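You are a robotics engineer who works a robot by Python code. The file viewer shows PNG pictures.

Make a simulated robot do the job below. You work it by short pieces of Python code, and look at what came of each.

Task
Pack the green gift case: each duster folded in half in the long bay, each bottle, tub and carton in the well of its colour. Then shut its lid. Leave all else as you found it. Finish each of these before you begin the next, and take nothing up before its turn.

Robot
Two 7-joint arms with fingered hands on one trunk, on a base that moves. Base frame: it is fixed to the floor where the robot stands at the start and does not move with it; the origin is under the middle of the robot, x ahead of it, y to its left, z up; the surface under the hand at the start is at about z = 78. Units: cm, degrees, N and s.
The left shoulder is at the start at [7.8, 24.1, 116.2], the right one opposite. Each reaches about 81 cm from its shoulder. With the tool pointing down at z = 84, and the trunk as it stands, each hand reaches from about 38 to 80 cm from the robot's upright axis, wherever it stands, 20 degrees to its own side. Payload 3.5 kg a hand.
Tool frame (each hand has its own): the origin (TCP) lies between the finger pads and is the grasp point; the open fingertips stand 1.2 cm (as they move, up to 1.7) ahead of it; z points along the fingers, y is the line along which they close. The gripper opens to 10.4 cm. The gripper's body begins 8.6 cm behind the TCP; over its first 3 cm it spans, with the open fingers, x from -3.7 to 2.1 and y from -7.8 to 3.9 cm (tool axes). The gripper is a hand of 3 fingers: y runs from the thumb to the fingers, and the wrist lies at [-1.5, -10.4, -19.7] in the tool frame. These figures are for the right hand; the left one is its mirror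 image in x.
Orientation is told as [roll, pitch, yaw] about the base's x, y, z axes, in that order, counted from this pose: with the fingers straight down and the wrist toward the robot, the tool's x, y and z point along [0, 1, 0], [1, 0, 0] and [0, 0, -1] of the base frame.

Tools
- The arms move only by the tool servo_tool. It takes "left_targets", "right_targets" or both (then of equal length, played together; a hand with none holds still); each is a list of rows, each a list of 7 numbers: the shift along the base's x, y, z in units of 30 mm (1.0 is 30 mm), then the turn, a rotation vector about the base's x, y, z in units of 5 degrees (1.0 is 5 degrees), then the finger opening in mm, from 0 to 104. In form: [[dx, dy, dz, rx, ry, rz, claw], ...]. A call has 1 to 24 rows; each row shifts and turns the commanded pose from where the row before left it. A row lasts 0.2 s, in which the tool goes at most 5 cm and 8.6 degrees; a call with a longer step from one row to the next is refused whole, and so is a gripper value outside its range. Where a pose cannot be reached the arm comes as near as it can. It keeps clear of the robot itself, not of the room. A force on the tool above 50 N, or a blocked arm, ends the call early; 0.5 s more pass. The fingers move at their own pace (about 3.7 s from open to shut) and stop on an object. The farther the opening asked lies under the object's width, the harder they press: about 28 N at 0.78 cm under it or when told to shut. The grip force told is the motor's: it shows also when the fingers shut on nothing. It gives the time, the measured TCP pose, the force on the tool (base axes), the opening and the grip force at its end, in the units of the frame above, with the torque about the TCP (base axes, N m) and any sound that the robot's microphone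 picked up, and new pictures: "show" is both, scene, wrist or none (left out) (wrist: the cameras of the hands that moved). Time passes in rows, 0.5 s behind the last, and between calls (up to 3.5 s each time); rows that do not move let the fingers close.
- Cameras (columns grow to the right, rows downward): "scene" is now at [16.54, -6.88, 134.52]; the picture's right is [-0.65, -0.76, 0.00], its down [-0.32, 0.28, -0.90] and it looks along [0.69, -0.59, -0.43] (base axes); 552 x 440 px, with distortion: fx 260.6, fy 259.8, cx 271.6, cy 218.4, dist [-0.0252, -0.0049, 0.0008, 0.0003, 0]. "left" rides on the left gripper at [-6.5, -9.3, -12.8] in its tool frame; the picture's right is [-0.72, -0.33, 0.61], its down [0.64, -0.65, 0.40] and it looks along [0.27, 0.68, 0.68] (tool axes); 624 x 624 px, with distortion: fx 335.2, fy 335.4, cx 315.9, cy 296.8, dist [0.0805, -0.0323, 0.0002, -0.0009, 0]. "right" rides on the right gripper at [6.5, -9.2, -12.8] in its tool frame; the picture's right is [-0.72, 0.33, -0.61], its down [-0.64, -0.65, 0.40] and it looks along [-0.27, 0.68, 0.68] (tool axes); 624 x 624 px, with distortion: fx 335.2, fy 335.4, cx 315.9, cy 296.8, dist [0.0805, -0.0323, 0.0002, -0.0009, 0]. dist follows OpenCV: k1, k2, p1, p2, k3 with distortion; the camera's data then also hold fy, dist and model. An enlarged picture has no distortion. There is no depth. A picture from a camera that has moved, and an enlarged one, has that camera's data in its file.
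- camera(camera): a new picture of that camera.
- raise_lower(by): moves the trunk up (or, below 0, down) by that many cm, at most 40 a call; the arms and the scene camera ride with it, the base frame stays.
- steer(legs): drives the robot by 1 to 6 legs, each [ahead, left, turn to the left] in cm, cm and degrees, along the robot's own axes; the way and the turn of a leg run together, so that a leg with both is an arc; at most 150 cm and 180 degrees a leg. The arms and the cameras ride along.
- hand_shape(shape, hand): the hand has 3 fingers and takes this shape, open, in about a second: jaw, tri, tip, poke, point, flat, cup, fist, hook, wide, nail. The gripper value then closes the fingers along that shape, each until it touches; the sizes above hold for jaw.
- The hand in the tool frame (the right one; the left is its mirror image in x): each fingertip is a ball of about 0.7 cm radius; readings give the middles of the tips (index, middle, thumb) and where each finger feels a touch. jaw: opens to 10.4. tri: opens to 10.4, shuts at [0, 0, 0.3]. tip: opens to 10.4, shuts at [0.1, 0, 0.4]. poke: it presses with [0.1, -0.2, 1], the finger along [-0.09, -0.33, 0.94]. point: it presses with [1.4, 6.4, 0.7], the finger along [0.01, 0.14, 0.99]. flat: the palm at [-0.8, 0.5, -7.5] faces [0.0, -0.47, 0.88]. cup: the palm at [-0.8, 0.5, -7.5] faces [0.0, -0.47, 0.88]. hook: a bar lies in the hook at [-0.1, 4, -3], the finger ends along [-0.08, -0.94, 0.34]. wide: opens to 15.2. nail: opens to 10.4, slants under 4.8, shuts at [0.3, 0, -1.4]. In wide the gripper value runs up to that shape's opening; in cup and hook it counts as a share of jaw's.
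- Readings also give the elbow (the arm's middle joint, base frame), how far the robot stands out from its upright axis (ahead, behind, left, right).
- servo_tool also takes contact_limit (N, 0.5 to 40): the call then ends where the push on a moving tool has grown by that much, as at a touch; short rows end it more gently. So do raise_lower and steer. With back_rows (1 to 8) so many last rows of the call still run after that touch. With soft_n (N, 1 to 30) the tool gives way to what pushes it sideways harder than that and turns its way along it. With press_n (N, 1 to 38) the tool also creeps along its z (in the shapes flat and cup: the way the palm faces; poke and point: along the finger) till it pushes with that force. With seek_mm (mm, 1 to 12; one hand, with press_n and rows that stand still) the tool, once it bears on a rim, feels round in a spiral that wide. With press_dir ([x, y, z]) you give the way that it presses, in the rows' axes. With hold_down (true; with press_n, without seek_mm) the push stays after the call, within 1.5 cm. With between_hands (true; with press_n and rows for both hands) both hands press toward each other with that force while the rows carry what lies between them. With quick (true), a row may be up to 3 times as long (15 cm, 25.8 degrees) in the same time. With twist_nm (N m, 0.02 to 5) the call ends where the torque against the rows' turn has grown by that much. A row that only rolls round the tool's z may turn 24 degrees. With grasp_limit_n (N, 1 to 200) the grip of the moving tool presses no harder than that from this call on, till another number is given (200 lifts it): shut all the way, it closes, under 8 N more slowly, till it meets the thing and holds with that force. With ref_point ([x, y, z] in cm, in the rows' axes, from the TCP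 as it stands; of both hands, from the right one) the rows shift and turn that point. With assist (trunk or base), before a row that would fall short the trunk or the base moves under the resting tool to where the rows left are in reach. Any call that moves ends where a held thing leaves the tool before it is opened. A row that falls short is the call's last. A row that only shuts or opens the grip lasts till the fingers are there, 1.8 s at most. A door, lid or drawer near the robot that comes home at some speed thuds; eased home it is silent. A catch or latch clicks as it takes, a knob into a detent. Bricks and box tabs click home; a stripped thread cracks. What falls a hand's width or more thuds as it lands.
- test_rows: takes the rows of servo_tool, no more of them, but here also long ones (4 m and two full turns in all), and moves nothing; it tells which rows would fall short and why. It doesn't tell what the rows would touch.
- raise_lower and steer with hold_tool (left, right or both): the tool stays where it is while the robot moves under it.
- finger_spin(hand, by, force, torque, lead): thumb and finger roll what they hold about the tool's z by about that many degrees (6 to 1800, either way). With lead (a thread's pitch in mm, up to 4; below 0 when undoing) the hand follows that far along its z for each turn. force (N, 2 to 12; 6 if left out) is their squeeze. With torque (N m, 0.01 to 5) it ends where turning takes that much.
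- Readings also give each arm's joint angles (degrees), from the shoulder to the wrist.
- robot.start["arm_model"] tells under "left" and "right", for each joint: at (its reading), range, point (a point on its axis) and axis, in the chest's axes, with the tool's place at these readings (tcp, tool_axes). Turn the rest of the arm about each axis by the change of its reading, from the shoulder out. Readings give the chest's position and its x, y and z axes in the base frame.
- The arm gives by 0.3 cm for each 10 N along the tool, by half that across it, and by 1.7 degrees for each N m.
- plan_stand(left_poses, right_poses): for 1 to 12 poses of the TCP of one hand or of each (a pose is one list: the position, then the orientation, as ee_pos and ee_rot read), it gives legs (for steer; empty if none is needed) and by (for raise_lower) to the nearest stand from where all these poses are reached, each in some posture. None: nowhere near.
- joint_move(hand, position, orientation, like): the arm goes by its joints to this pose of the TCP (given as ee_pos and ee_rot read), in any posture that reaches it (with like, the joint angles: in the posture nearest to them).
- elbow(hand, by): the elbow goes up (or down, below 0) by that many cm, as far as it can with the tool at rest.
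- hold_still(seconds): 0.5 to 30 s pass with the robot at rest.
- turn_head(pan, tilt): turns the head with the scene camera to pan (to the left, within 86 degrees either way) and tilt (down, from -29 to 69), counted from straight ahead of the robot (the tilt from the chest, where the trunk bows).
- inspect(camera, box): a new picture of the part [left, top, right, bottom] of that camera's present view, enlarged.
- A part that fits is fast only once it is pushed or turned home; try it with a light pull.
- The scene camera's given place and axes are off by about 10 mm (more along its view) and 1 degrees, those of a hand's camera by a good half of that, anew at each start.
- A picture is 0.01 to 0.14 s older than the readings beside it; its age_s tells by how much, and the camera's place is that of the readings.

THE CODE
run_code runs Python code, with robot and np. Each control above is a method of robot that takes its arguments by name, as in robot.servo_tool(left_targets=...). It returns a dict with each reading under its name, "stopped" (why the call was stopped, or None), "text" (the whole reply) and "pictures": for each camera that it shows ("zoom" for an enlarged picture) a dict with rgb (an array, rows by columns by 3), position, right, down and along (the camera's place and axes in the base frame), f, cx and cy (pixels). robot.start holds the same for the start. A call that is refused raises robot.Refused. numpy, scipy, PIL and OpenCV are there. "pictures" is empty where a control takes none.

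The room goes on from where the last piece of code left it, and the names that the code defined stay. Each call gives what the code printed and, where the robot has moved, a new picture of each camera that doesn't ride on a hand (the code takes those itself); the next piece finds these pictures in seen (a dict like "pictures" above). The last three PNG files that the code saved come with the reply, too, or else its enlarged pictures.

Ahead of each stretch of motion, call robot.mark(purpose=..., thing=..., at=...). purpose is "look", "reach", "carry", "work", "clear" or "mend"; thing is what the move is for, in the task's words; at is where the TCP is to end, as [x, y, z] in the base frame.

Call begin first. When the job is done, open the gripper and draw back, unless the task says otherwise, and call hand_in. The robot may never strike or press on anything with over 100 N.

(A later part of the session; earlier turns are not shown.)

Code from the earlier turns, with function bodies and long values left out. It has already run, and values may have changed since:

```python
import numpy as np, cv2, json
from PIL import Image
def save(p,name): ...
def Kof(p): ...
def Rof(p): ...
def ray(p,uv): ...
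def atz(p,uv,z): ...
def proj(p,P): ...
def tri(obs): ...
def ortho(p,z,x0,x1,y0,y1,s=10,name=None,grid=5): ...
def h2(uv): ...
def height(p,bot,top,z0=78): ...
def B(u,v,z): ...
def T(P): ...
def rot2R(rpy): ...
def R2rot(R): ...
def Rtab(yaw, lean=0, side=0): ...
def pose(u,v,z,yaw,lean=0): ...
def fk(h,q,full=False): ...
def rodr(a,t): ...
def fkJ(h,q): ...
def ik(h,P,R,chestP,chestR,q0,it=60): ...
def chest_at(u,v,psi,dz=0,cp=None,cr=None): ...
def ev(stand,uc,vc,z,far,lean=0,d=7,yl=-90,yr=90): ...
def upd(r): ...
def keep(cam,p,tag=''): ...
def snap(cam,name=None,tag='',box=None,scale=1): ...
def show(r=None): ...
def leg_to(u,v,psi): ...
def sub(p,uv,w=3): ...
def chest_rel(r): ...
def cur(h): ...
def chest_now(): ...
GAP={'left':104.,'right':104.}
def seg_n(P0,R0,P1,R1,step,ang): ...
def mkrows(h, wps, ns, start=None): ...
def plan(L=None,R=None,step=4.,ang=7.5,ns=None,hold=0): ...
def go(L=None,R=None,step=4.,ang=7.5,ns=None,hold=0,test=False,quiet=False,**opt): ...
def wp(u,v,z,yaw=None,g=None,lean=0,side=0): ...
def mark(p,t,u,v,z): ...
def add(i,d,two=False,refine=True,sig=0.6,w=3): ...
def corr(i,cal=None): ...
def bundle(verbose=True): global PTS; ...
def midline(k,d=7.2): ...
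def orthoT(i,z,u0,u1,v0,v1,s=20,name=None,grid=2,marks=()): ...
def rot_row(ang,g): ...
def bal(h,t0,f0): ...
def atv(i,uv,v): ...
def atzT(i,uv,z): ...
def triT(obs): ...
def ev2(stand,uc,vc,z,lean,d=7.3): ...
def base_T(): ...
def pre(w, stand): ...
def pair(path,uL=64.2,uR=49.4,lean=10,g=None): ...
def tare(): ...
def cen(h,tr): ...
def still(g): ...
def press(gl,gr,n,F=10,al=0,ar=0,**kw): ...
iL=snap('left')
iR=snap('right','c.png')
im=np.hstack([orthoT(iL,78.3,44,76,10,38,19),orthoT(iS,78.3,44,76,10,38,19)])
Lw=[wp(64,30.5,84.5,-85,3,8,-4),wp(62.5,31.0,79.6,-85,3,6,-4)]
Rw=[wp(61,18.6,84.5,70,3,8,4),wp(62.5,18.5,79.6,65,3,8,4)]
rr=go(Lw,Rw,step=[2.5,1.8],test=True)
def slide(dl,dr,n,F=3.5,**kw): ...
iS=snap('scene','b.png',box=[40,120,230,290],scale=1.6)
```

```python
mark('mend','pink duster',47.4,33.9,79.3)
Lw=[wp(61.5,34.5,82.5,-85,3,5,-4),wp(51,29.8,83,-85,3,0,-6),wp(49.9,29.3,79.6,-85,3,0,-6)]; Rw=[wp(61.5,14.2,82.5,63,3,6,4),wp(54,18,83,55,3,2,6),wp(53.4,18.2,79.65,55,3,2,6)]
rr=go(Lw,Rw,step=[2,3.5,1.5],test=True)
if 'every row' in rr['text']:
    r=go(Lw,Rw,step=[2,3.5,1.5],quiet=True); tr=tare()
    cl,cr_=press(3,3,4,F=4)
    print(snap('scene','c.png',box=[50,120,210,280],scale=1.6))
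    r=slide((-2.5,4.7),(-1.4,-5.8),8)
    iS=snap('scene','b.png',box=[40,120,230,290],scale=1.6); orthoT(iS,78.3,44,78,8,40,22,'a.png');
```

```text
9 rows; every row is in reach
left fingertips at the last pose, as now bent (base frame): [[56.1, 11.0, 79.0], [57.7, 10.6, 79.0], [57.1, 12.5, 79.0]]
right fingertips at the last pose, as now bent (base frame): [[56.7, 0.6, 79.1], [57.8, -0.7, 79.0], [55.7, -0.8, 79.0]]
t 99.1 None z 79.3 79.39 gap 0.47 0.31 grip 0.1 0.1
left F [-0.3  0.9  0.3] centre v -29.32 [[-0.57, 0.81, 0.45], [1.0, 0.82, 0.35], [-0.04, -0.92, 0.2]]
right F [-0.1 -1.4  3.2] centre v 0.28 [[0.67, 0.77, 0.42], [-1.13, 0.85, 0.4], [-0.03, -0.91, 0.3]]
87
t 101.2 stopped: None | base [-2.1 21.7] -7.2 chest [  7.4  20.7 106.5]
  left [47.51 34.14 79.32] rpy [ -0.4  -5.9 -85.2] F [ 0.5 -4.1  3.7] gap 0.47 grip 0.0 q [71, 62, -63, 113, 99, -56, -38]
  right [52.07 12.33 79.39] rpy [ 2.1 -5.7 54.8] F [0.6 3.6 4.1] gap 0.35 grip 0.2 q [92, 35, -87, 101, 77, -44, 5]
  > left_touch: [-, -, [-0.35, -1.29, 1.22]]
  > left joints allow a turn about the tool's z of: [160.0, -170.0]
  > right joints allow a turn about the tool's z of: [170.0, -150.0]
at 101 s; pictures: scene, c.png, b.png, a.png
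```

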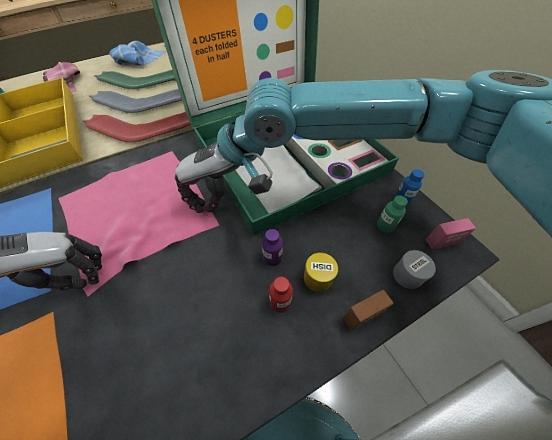

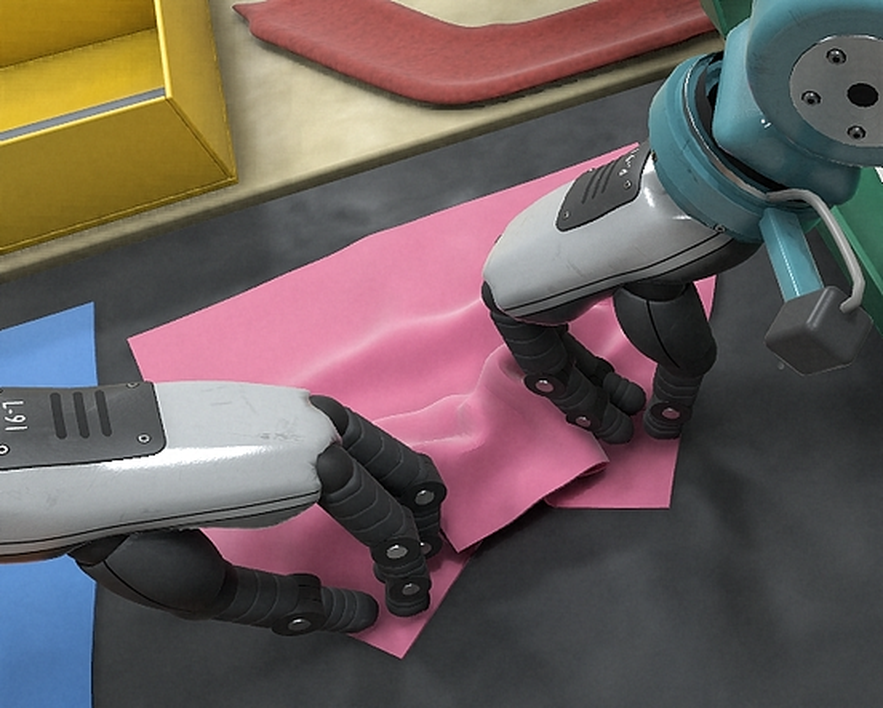

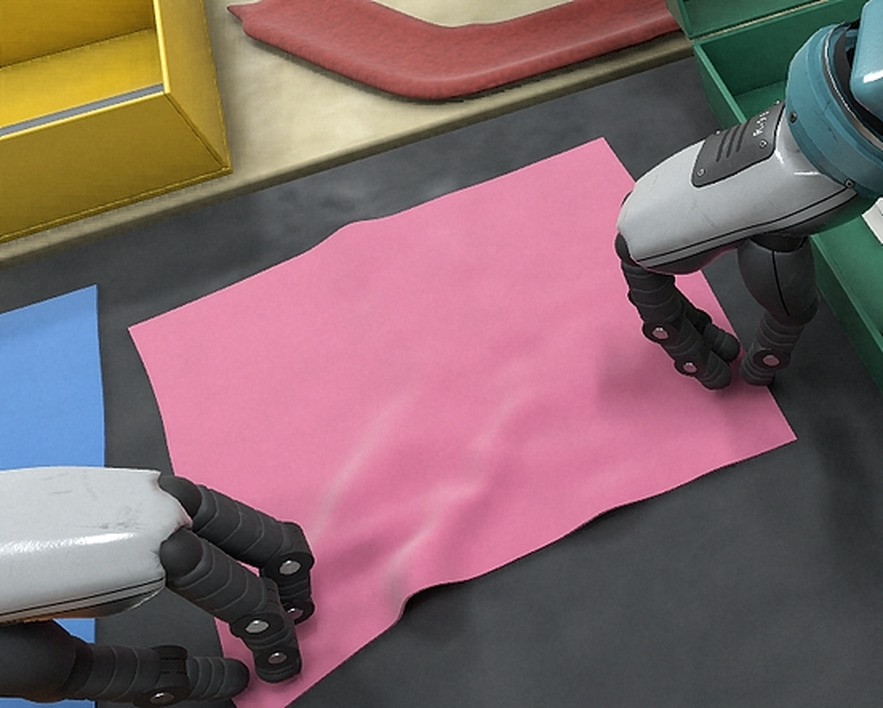

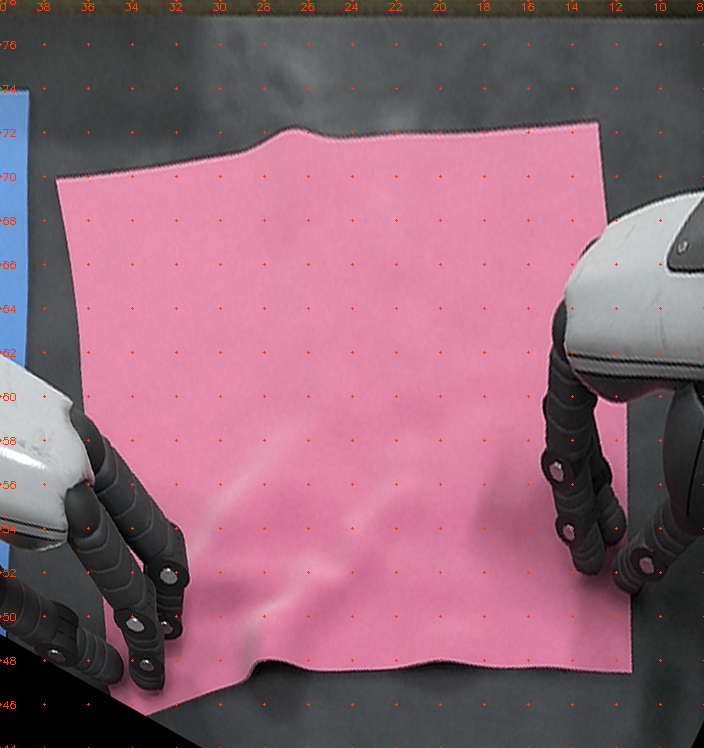

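```python
mark('reach','pink duster',67.3,24.65,79.3)
an=4.0
Lw=[wp(49,33,83,-85,30,0,-5),wp(66,25.2,83,-90+an,55,4,-2),wp(67.3,24.65,79.55,-90+an,55,4,-2)]; Rw=[wp(52,13,83,60,30,2,5),wp(52,23,83,90+an,55,0,-0.6),wp(52,23.7,79.5,90+an,55,0,-0.6)]
rr=go(Lw,Rw,step=[2,3.5,1.4],test=True)
if 'every row' in rr['text']:
    r=go(Lw,Rw,step=[2,3.5,1.4],grasp_limit_n=12); tr=tare()
    cl,cr_=press(55,55,4,F=5)
    iS=snap('scene',box=[40,130,230,300]); iL=snap('left'); iR=snap('right')
    im=np.hstack([orthoT(iL,78.3,44,76,8,40,16),orthoT(iS,78.3,44,76,8,40,16)]); Image.fromarray(im).save('a.png'); print(iS,iL,iR)
```

```text
12 rows; every row is in reach
left fingertips at the last pose, as now bent (base frame): [[70.9, 0.9, 79.0], [72.6, 0.5, 79.1], [72.0, 2.5, 79.0]]
right fingertips at the last pose, as now bent (base frame): [[56.5, 6.4, 78.9], [58.1, 6.0, 78.9], [56.6, 4.5, 79.0]]
t 104.6 stopped: None | base [-2.1 21.7] -7.2 chest [  7.4  20.7 106.5]
  left [67.27 24.84 79.37] rpy [  3.5  -2.  -85.8] F [-0.2 -0.5  0. ] gap 5.38 grip 0.1 q [88, 18, -63, 46, 95, -69, -62]
  right [51.92 23.67 79.31] rpy [ 0.   0.7 94.1] F [ 0.1 -0.2  1.8] gap 5.3 grip 0.0 q [93, 6, -83, 69, 101, -63, -46]
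  > left joints allow a turn about the tool's z of: [10.0, -80.0]
  > right joints allow a turn about the tool's z of: [160.0, -40.0]
t 105.6 None z 79.3 79.26 gap 5.42 5.42 grip 0.1 0.0
left F [-0.4 -0.4  4.7] centre v 5.4 [[-0.58, 3.36, 0.32], [1.1, 3.43, 0.42], [0.06, -3.6, 0.42]]
right F [-0.1 -0.8  2.7] centre v 3.96 [[0.56, 3.4, 0.41], [-1.11, 3.41, 0.38], [0.04, -3.5, 0.35]]
89 90 91
at 106 s; pictures: scene, a.png
```

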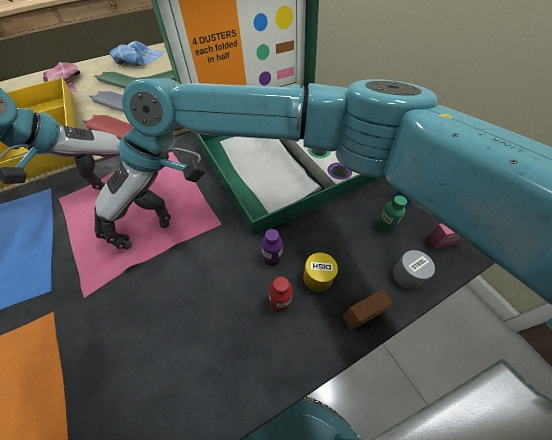

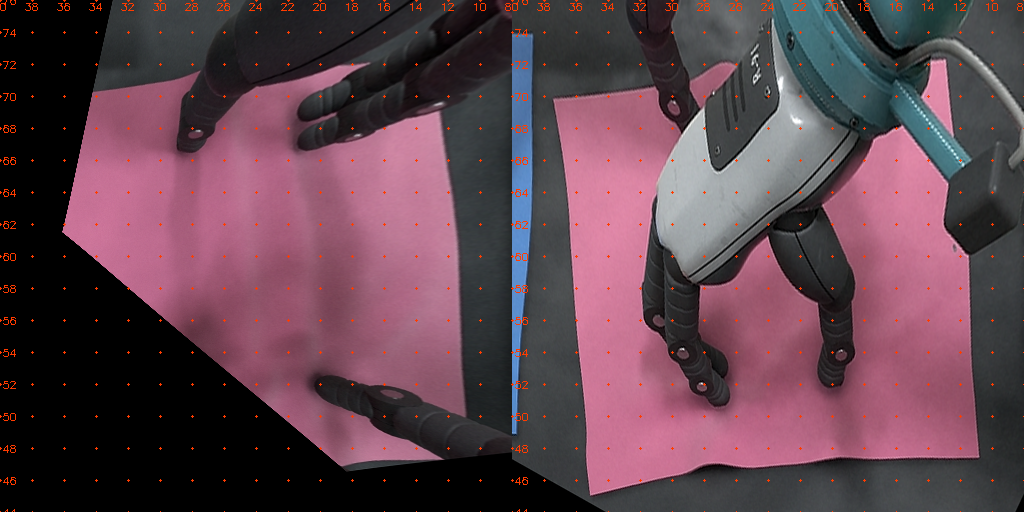

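```python
def gather(g0,g1,n,an,k=0.54,F=5,hands=('left','right'),every=2,**kw):
    e=B(np.sin(np.radians(an)),-np.cos(np.radians(an)),0); rows=[]
    for i in range(n):
        g=g0+(g1-g0)*(i+1)/n; rows.append(list(map(float,e*k*(g0-g1)/n/30))+[0,0,0,float(g)])
        if (i+1)%every==0: rows.append(still(g))
    r=upd(robot.servo_tool(**{h+'_targets':rows for h in hands},press_n=F,press_dir=[0,0,-1],**kw))
    for h in hands: GAP[h]=float(g1)
    show(); cen('left',tr); cen('right',tr); return r
mark('work','pink duster',67.5,21.8,79.2)
r=gather(55,22,6,an)
print(snap('right','c.png'),snap('left','b.png'))
```

```text
t 107.9 stopped: None | base [-2.1 21.7] -7.2 chest [  7.4  20.7 106.6]
  left [67.32 22.98 79.12] rpy [  3.5  -2.1 -85.8] F [-0.  -0.2  5.1] gap 1.99 grip 2.1 q [89, 15, -63, 43, 95, -68, -62]
  right [52.01 21.93 79.16] rpy [-0.2  0.4 94. ] F [0.  2.8 4.8] gap 1.79 grip 3.2 q [92, 9, -82, 70, 101, -64, -47]
  > left_touch: [-, -, [-0.36, -1.38, 1.04]]
  > left joints allow a turn about the tool's z of: [10.0, -80.0]
  > right joints allow a turn about the tool's z of: [170.0, -40.0]
left F [0.2 0.3 5.1] centre v 1.67 [[-0.57, 1.27, 0.33], [1.13, 1.68, 0.32], [-0.02, -1.12, 0.12]]
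right F [-0.1  2.9  3. ] centre v -0.03 [[0.59, 1.32, 0.23], [-1.11, 1.45, 0.26], [0.18, -0.8, -0.06]]
92 93
at 108 s; pictures: scene, c.png, b.png
```

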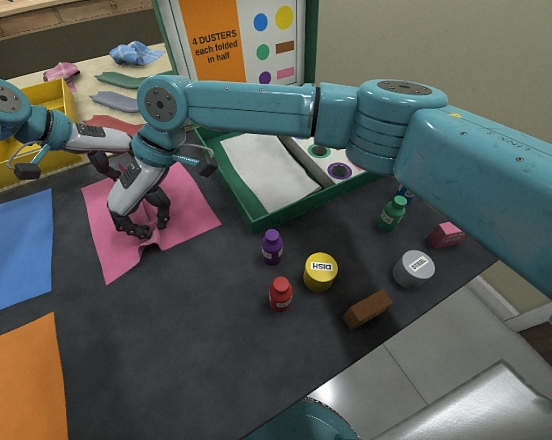

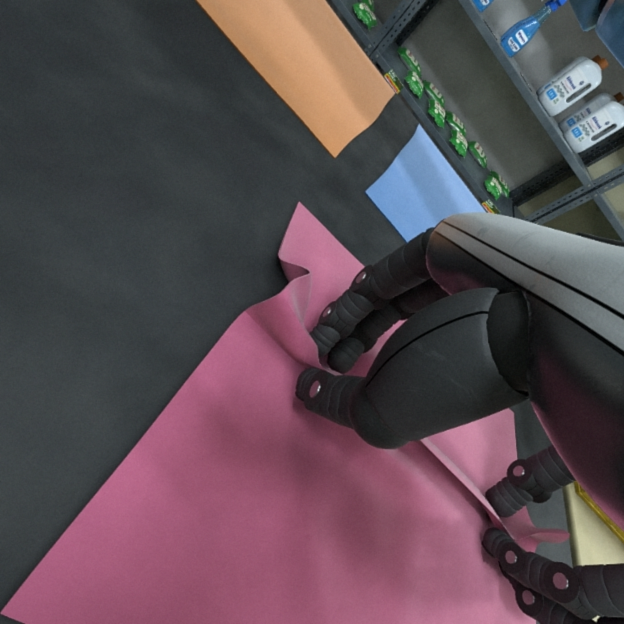

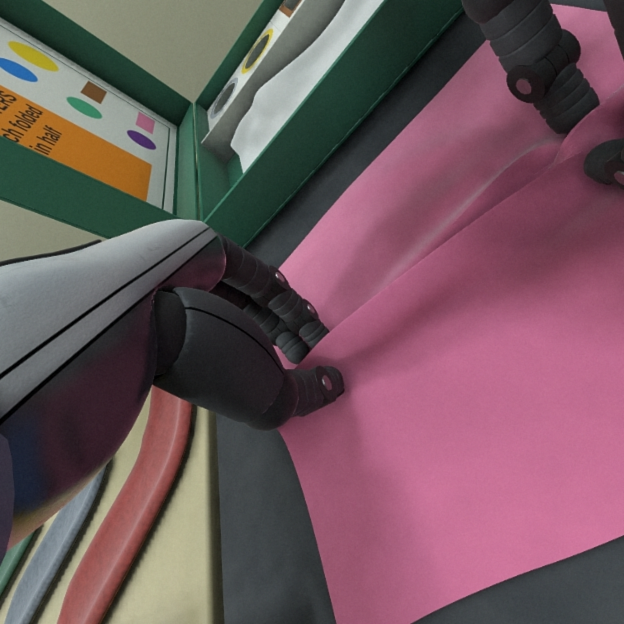

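```python
print(snap('right','c.png',box=[220,230,420,430],scale=1.3),snap('left','b.png',box=[424,60,624,260],scale=1.3))
iS=snap('scene',box=[60,140,230,300]); orthoT(iS,78.3,44,76,8,40,24,'a.png');
```

```text
94 95
at 108 s; pictures: c.png, b.png, a.png
```

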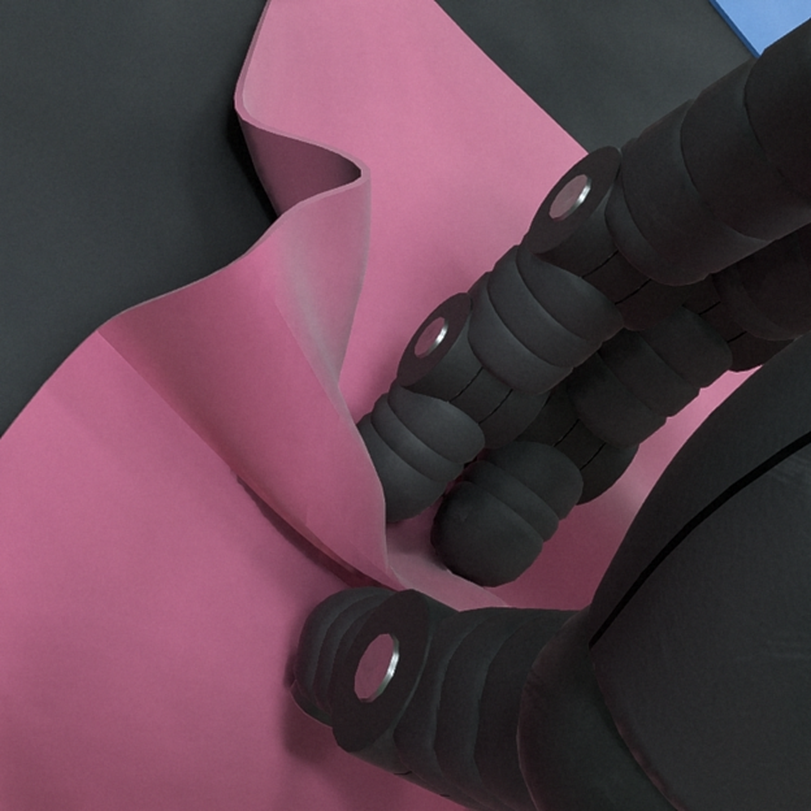

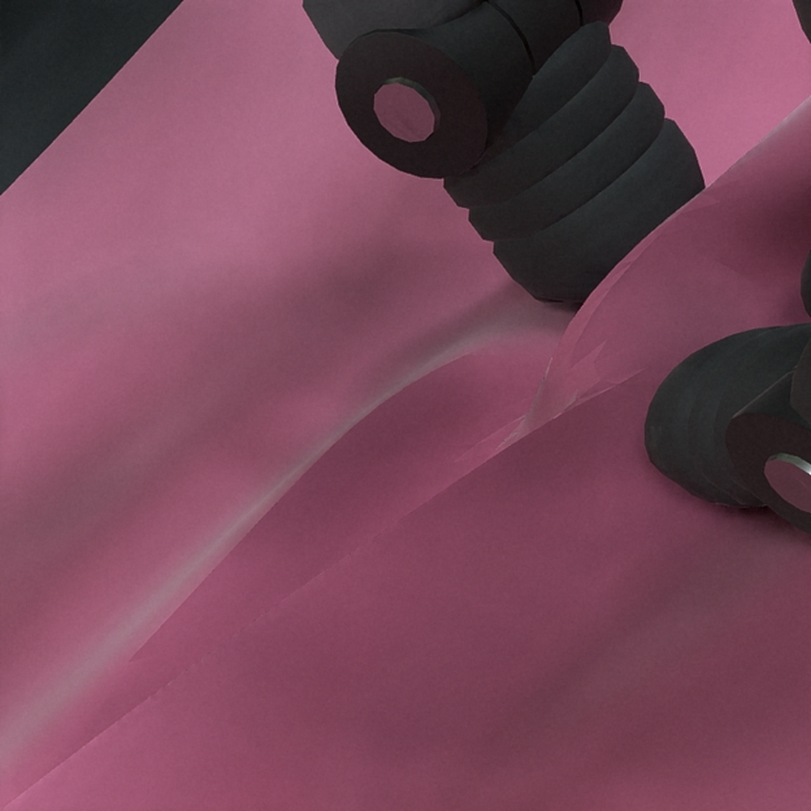

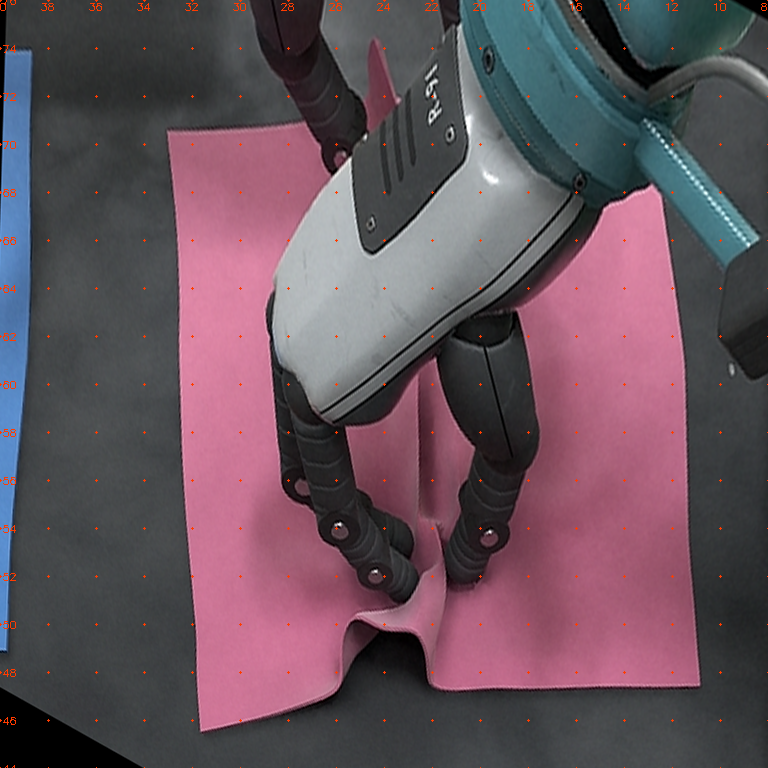

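```python
r=slide((0.06,-0.9),(0.08,-1.2),3,F=4)
print(snap('right','c.png',box=[220,230,420,430],scale=1.1))
r=gather(22,0,4,an,k=0.25,F=4)
print(snap('right','a.png',box=[220,230,420,430],scale=1.1),snap('left','b.png',box=[240,250,440,450],scale=1.1))
```

```text
t 109.4 stopped: stopped in row 3 (left hand): the held thing left the tool; the commanded pose is now the measured one | base [-2.1 21.7] -7.2 chest [  7.4  20.7 106.5]
  left [67.37 22.47 79.25] rpy [  3.5  -2.  -85.9] F [-0.5 -1.6  1.4] gap 2.46 grip 0.2 q [89, 14, -63, 43, 94, -69, -62]
  right [52.05 21.31 79.25] rpy [-0.3  0.2 94. ] F [-0.5  0.2  1.9] gap 1.68 grip 0.8 q [92, 10, -82, 71, 101, -64, -47]
  > left_touch: [-, -, [-0.28, -2.31, 1.19]]
  > left joints allow a turn about the tool's z of: [10.0, -80.0]
  > right joints allow a turn about the tool's z of: [170.0, -40.0]
  > stopped in row 3 (left hand): the held thing left the tool; the commanded pose is now the measured one
97
t 110.5 stopped: stopped in row 3 (left hand): the held thing left the tool; the commanded pose is now the measured one | base [-2.1 21.7] -7.2 chest [  7.4  20.7 106.5]
  left [67.44 22.49 79.23] rpy [  3.4  -2.  -85.8] F [-0.4 -0.6  0. ] gap 1.44 grip 12.0 q [89, 14, -63, 42, 94, -69, -62]
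  right [52.06 21.21 79.26] rpy [-0.3  0.3 94. ] F [-0.   0.1  0.9] gap 1.36 grip 12.0 q [92, 10, -82, 72, 101, -64, -47]
  > left joints allow a turn about the tool's z of: [10.0, -80.0]
  > right joints allow a turn about the tool's z of: [170.0, -40.0]
  > stopped in row 3 (left hand): the held thing left the tool; the commanded pose is now the measured one
code43:4: RuntimeWarning: divide by zero encountered in scalar divide
  r=ST['r']; t=T(r[h+'_ft_torque'])-tr[h][0]; f=T(r[h+'_wrist_force'])-tr[h][1]; cv=(t[0]*100-1.1*f[1])/f[2]
left F [-0.2 -0.1  0. ] centre v inf [[-0.56, 0.82, 0.23], [1.06, 1.12, 0.21], [-0.1, -0.68, 0.04]]
right F [-0.1  0.3 -0.9] centre v -0.02 [[0.55, 0.9, 0.23], [-1.09, 1.11, 0.21], [0.03, -0.51, -0.07]]
98 99
at 111 s; pictures: scene, c.png, a.png, b.png
```

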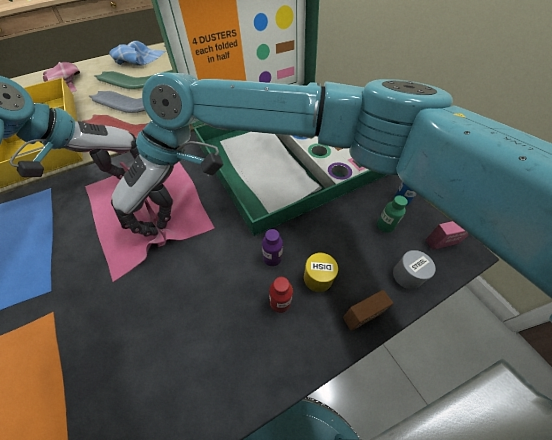

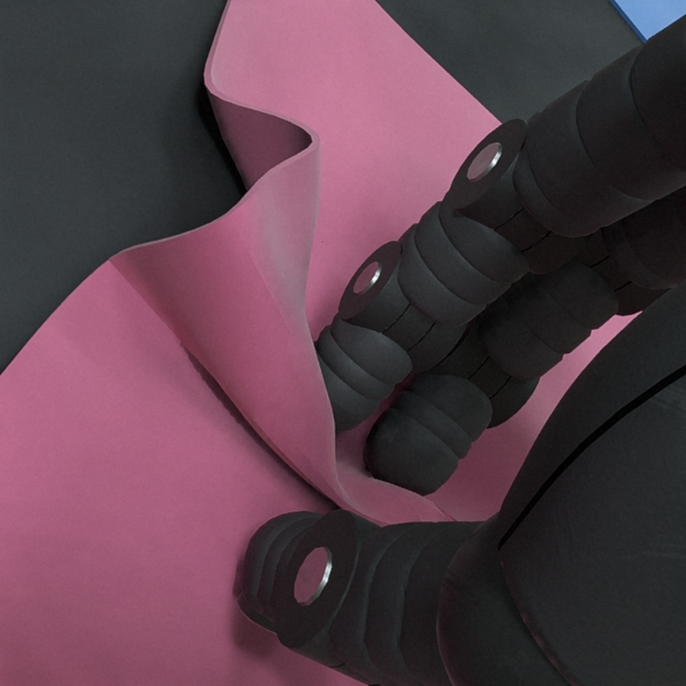

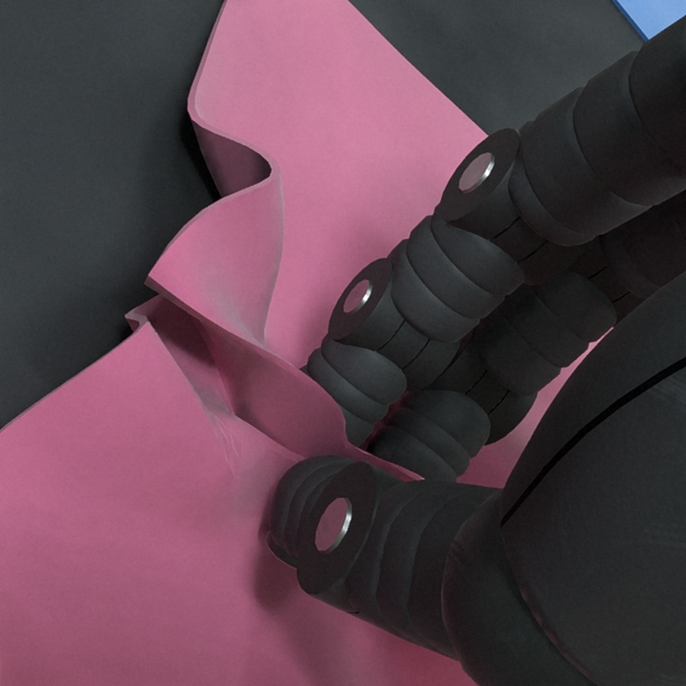

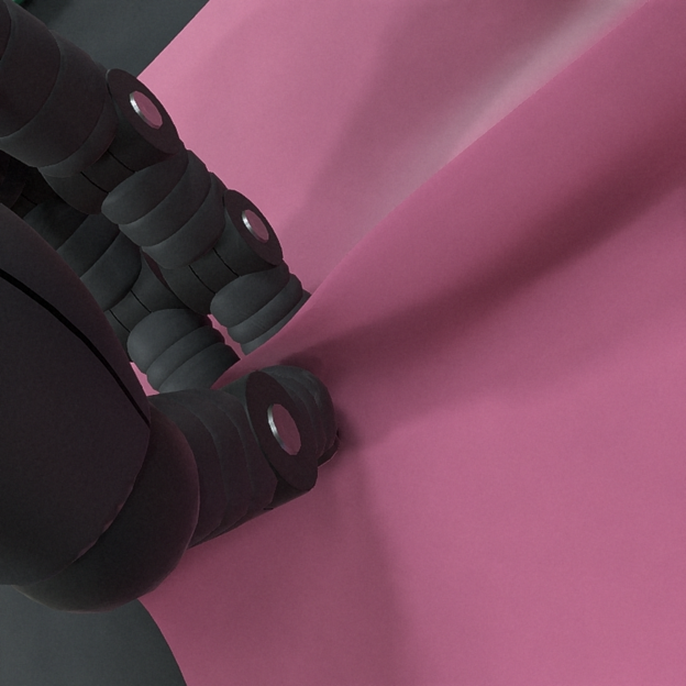

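```python
r=upd(robot.servo_tool(left_targets=[still(0)]*2,right_targets=[still(0)]*2,press_n=3,press_dir=[0,0,-1],grasp_limit_n=15)); show(); print(r['left_fingertips'],r['right_fingertips'])
iS=snap('scene',box=[60,140,230,300]); iL=snap('left')
im=np.hstack([orthoT(iL,78.3,44,76,8,40,16),orthoT(iS,78.3,44,76,8,40,16)]); Image.fromarray(im).save('a.png')
if not r['stopped']:
    mark('carry','pink duster',64.6,-5.5,81.5)
    r=go([wp(67.35,22.45,81.3,-86,0,4,-1.5),wp(67,22.3,86,-87,0,6)],[wp(52.1,21.2,81.3,94,0,0),wp(51.7,21.3,86,93,0,2)],ns=[3,4]); print(r['left_fingertips'],r['right_fingertips'])
    print(snap('right','c.png'),snap('left','b.png'))
```

```text
t 112.1 stopped: None | base [-2.1 21.7] -7.2 chest [  7.4  20.7 106.6]
  left [67.45 22.43 79.22] rpy [  3.5  -2.1 -85.8] F [ 0.1 -0.1  3.8] gap 0.35 grip 14.8 q [89, 14, -63, 42, 94, -68, -62]
  right [52.06 21.26 79.32] rpy [-0.3  0.2 94.1] F [-0.9 -0.3  4.6] gap 0.55 grip 15.5 q [92, 10, -82, 71, 101, -64, -47]
  > left joints allow a turn about the tool's z of: [10.0, -80.0]
  > right joints allow a turn about the tool's z of: [170.0, -40.0]
[[-0.73, 0.76, 0.42], [1.04, 0.44, 0.19], [-0.03, -0.47, 0.15]] [[0.62, 0.87, 0.29], [-1.14, 0.96, 0.37], [0.08, -0.62, 0.17]]
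t 114.0 stopped: None | base [-2.1 21.7] -7.2 chest [  7.4  20.7 106.5]
  left [67.03 22.35 85.76] rpy [  5.7  -0.3 -86.8] F [-0.4 -0.6 -0.9] gap 0.27 grip 15.2 q [94, 17, -62, 51, 92, -73, -54]
  right [51.7  21.3  85.86] rpy [-1.7  0.  93. ] F [-0.   0.3 -0.3] gap 0.39 grip 15.1 q [97, 12, -78, 77, 101, -67, -40]
  > left joints allow a turn about the tool's z of: [10.0, -80.0]
  > right joints allow a turn about the tool's z of: [180.0, -50.0]
[[-0.71, 0.66, 0.33], [1.09, 0.32, 0.19], [-0.03, -0.47, 0.15]] [[0.5, 0.92, 0.38], [-1.05, 0.88, 0.45], [-0.03, -0.59, 0.15]]
102 103
at 114 s; pictures: scene, a.png, c.png, b.png
```

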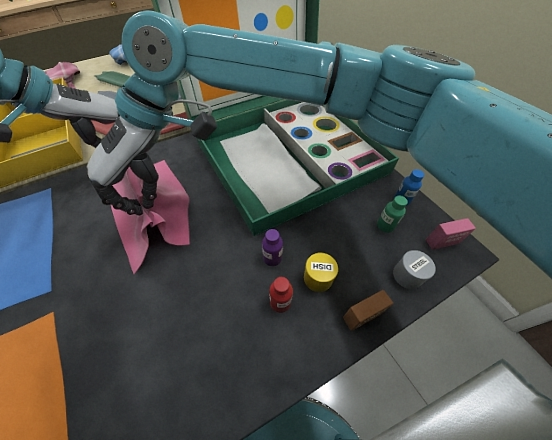

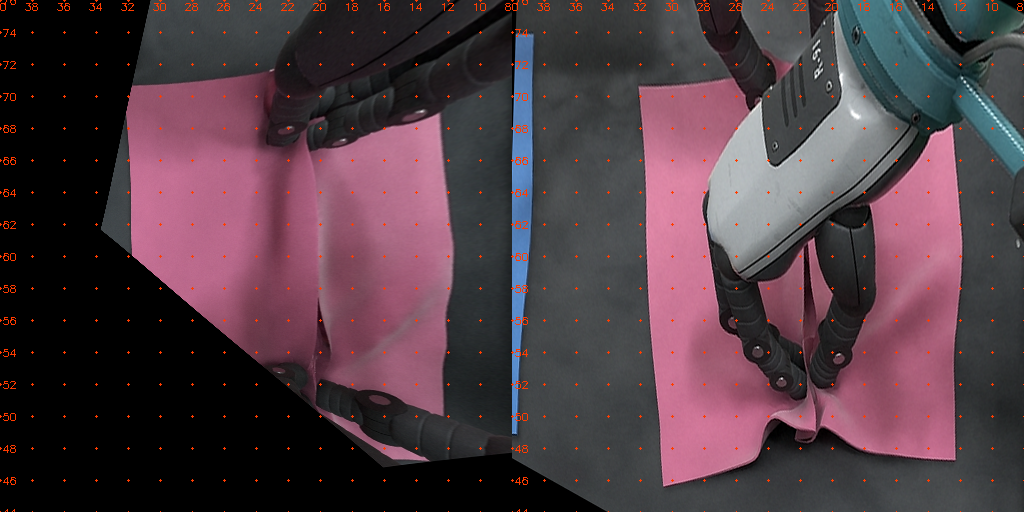

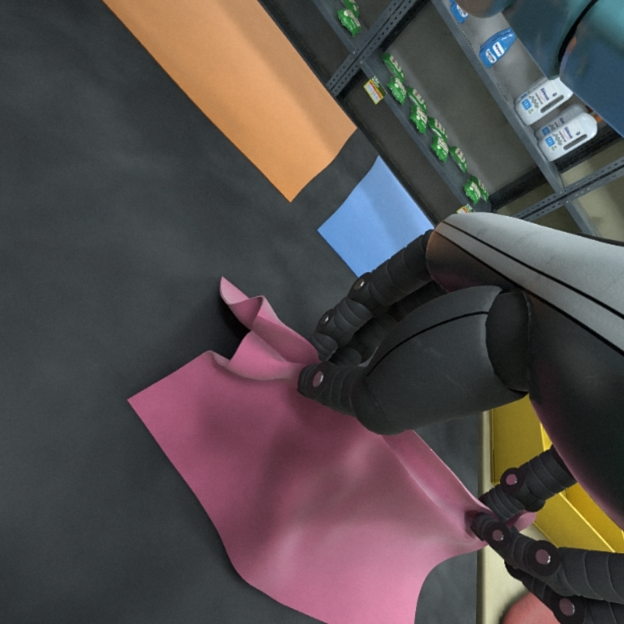

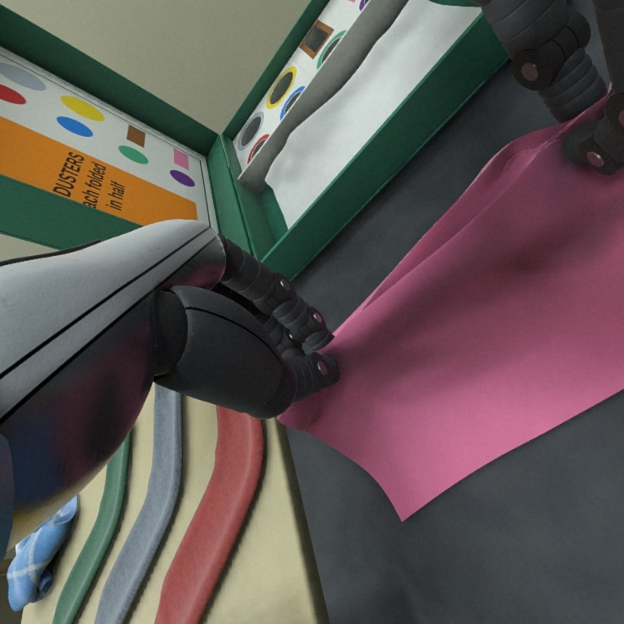

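```python
BAY=(-2.2,3,-7.2)
Lw=[wp(66.5,23,90.5,-89,0,8),pre(wp(64.9,10.8,91.5,-90,0,9),BAY)]; Rw=[wp(51.1,22.5,90.5,91,0,3),pre(wp(49.4,10.8,91.5,90,0,4),BAY)]
rr=go(Lw,Rw,step=[1.8,2.2],test=True)
if 'every row' in rr['text']:
    r=go(Lw,Rw,step=[1.8,2.2])
    if not r['stopped']:
        r=upd(robot.steer(legs=[leg_to(*BAY)])); show(); keep('scene',r['pictures']['scene'])
        print(snap('right','c.png'),snap('left','b.png'),snap('scene','a.png',box=[30,120,210,290],scale=1.5))
```

```text
7 rows; every row is in reach
left fingertips at the last pose, as now bent (base frame): [[70.3, 6.2, 91.1], [72.0, 5.9, 91.5], [71.2, 7.2, 91.4]]
right fingertips at the last pose, as now bent (base frame): [[56.3, 12.8, 91.0], [57.8, 12.2, 91.1], [56.2, 11.2, 91.3]]
t 115.8 stopped: None | base [-2.1 21.7] -7.2 chest [  7.5  20.7 106.4]
  left [65.03 29.5  91.48] rpy [  9.    0.  -90.3] F [-0.7 -0.8 -0.4] gap 0.27 grip 15.2 q [96, 31, -60, 67, 96, -80, -53]
  right [49.52 29.45 91.47] rpy [-4.2 -0.1 90. ] F [0.3 0.2 0.5] gap 0.39 grip 15.2 q [106, 2, -80, 77, 99, -64, -25]
  > left joints allow a turn about the tool's z of: [40.0, -90.0]
  > right joints allow a turn about the tool's z of: [130.0, -50.0]
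t 117.6 stopped: None | base [-1.9  2.9] -7.2 chest [  7.4   2.  106.4]
  left [64.98 10.72 91.47] rpy [  9.3   0.3 -90.3] F [-0.7 -0.4 -0.8] gap 0.27 grip 15.4 q [96, 31, -60, 67, 96, -79, -53]
  right [49.49 10.67 91.49] rpy [-4.4  0.4 90. ] F [-0.1  0.2  0.1] gap 0.39 grip 15.5 q [106, 2, -80, 77, 99, -65, -25]
105 106 107
at 119 s; pictures: scene, c.png, b.png, a.png
```

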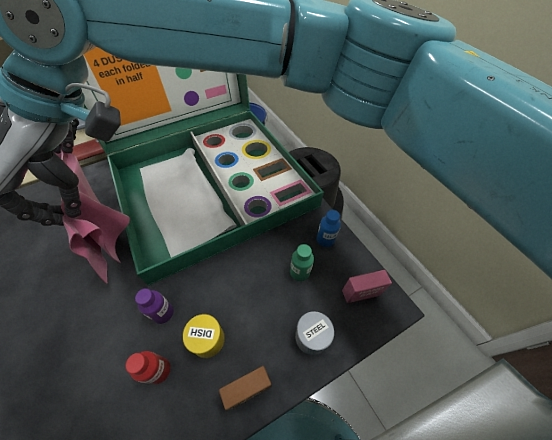

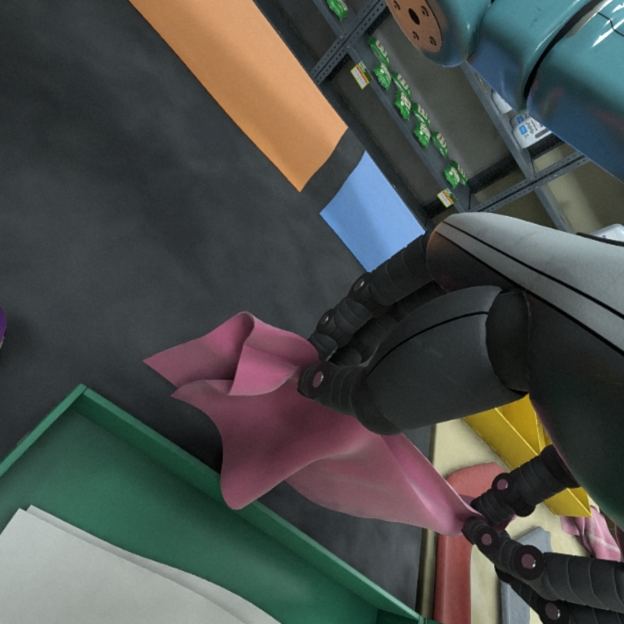

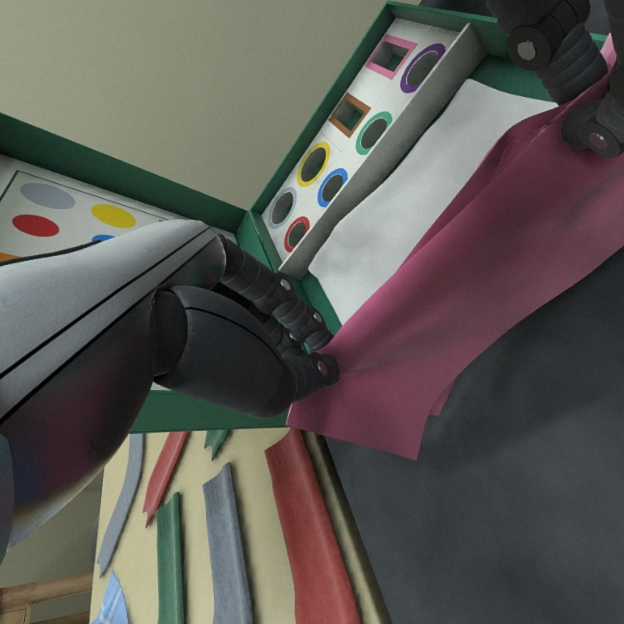

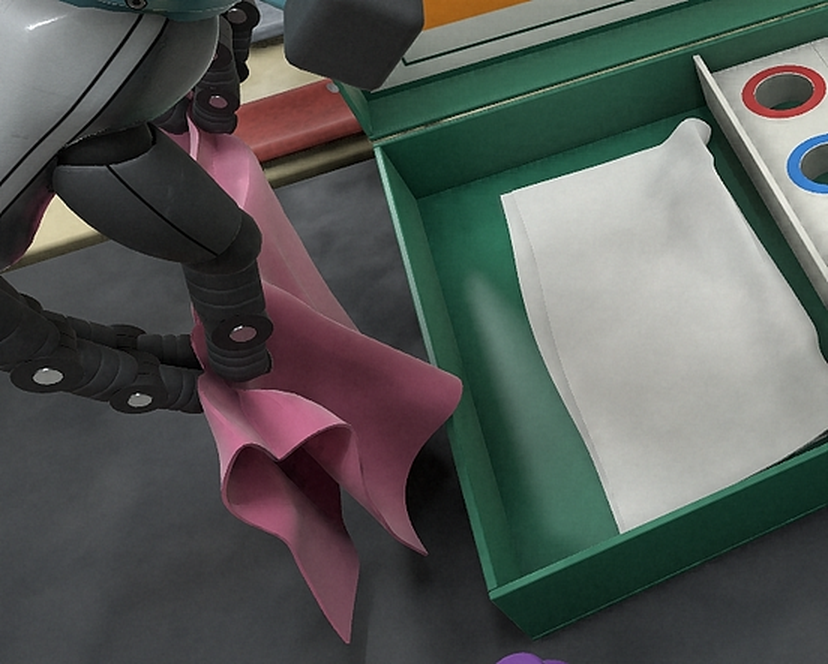

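```python
s=lambda x,y:(x/1.5,y/1.5)
print('flare',triT([(107,s(461,392)),(105,(234,509))]),'cornerR',triT([(107,s(427,554)),(105,(171,397))]),'cornerL',triT([(107,s(349,644)),(105,(142,361))]))
print('loopL',triT([(107,s(232,450)),(105,(246,311))]),'loopR',triT([(107,s(352,427)),(105,(229,393))]))
print('far corners',np.round(atzT(106,(416,460),81),1),np.round(atzT(106,(439,416),81),1))
```

```text
flare (array([54.13,  6.13, 81.08]), array([0.05, 0.05])) cornerR (array([46.75,  9.32, 80.65]), array([0.09, 0.09])) cornerL (array([43.87, 11.32, 80.87]), array([1.14, 1.14]))
loopL (array([44.64, 10.01, 92.18]), array([0.06, 0.06])) loopR (array([46.96,  8.05, 88.96]), array([0.12, 0.12]))
far corners [68.2 14.1 81. ] [65.  12.8 81. ]
at 119 s; pictures: none, as the robot has not moved
```

```python
def pair(path,uL,uR,lL=9,lR=4,g=None):
    return [wp(uL,v,z,-90,g,lL) for v,z in path],[wp(uR,v,z,90,g,lR) for v,z in path]
Lw,Rw=pair([(13,91),(12.5,89.2),(8.5,88.6),(4.5,88.2),(1.5,86.8)],65.0,49.35)
rr=go(Lw,Rw,step=1.5,test=True)
if 'every row' in rr['text']:
    r=go(Lw,Rw,step=1.5)
    print(snap('right','c.png'),snap('left','b.png'),snap('scene','a.png',box=[70,120,250,290],scale=1.5))
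```

```text
13 rows; every row is in reach
left fingertips at the last pose, as now bent (base frame): [[61.1, -20.2, 86.4], [62.9, -20.5, 86.8], [62.0, -19.3, 86.7]]
right fingertips at the last pose, as now bent (base frame): [[47.0, -13.6, 86.4], [48.5, -14.2, 86.5], [47.0, -15.2, 86.6]]
t 123.4 stopped: None | base [-1.9  2.9] -7.2 chest [  7.4   1.9 106.5]
  left [65.01  1.49 86.8 ] rpy [  9.   -0.1 -89.8] F [-0.9 -0.1 -0.4] gap 0.27 grip 14.8 q [93, 18, -63, 61, 89, -72, -50]
  right [49.35  1.48 86.82] rpy [-3.9  0.  90. ] F [0.2 0.6 0.7] gap 0.39 grip 14.7 q [100, 18, -82, 90, 99, -62, -30]
  > left joints allow a turn about the tool's z of: [20.0, -90.0]
  > right joints allow a turn about the tool's z of: [200.0, -90.0]
108 109 110
at 124 s; pictures: scene, c.png, b.png, a.png
```

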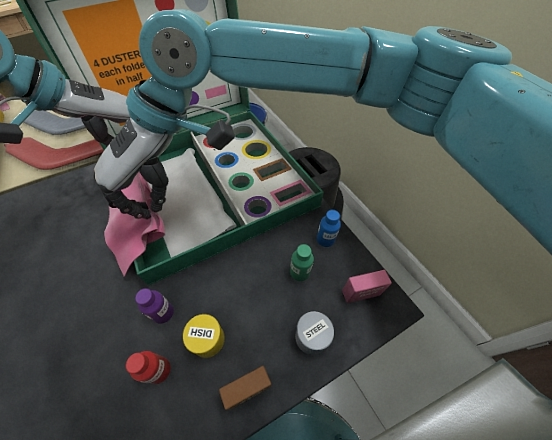

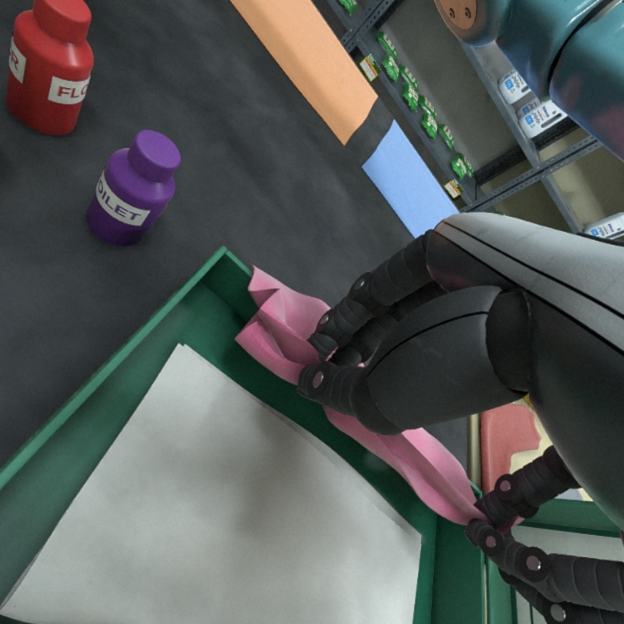

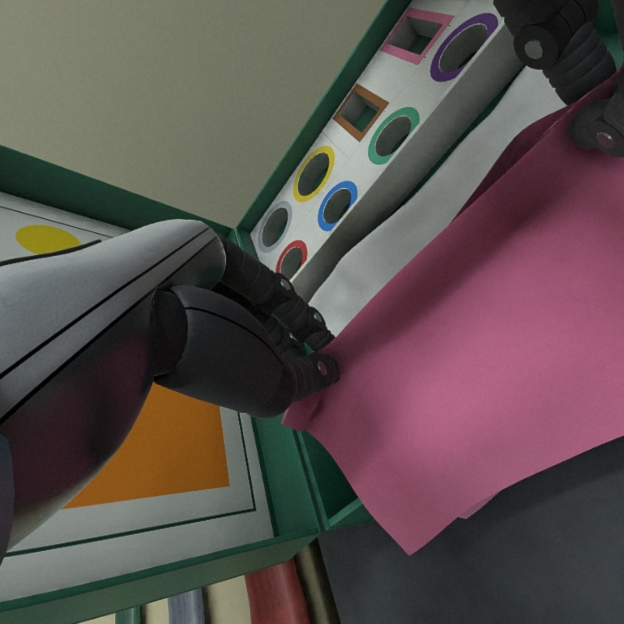

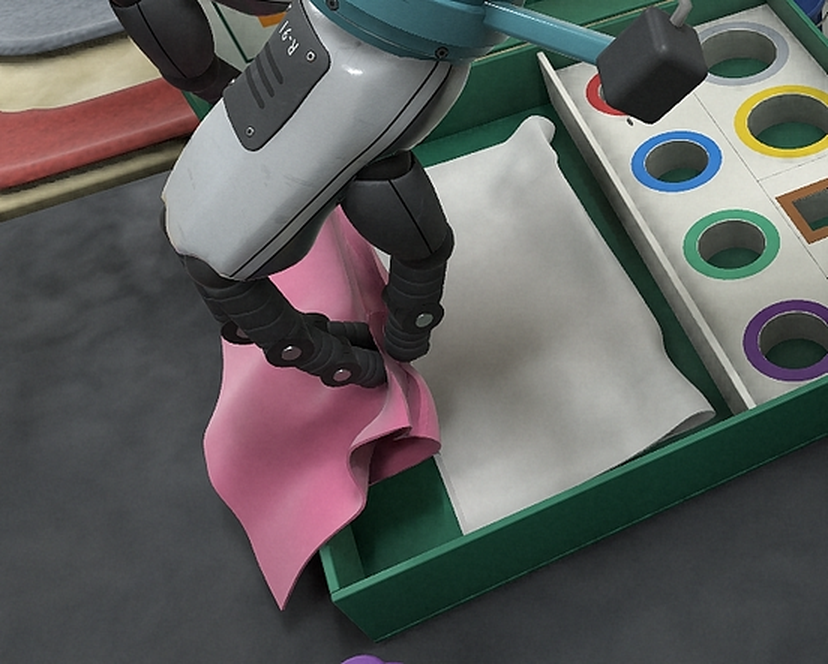

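```python
Lw,Rw=pair([(-1.0,85.0),(-3.3,83.4)],65.0,49.35,10,5)
r=go(Lw,Rw,step=1.2)
print(snap('right','c.png'),snap('left','b.png'),snap('scene','a.png',box=[90,120,270,290],scale=1.5))
```

```text
t 125.6 stopped: None | base [-1.9  2.9] -7.2 chest [  7.4   1.9 106.4]
  left [65.03 -3.28 83.42] rpy [  9.7   0.  -90.3] F [-1.4 -0.5 -0.5] gap 0.27 grip 15.1 q [92, 11, -66, 54, 88, -66, -51]
  right [49.34 -3.31 83.38] rpy [-5.1  0.1 90.1] F [0.8 0.6 0.7] gap 0.39 grip 15.0 q [97, 26, -83, 94, 98, -59, -36]
  > left joints allow a turn about the tool's z of: [20.0, -90.0]
  > right joints allow a turn about the tool's z of: [190.0, -140.0]
111 112 113
at 126 s; pictures: scene, c.png, b.png, a.png
```

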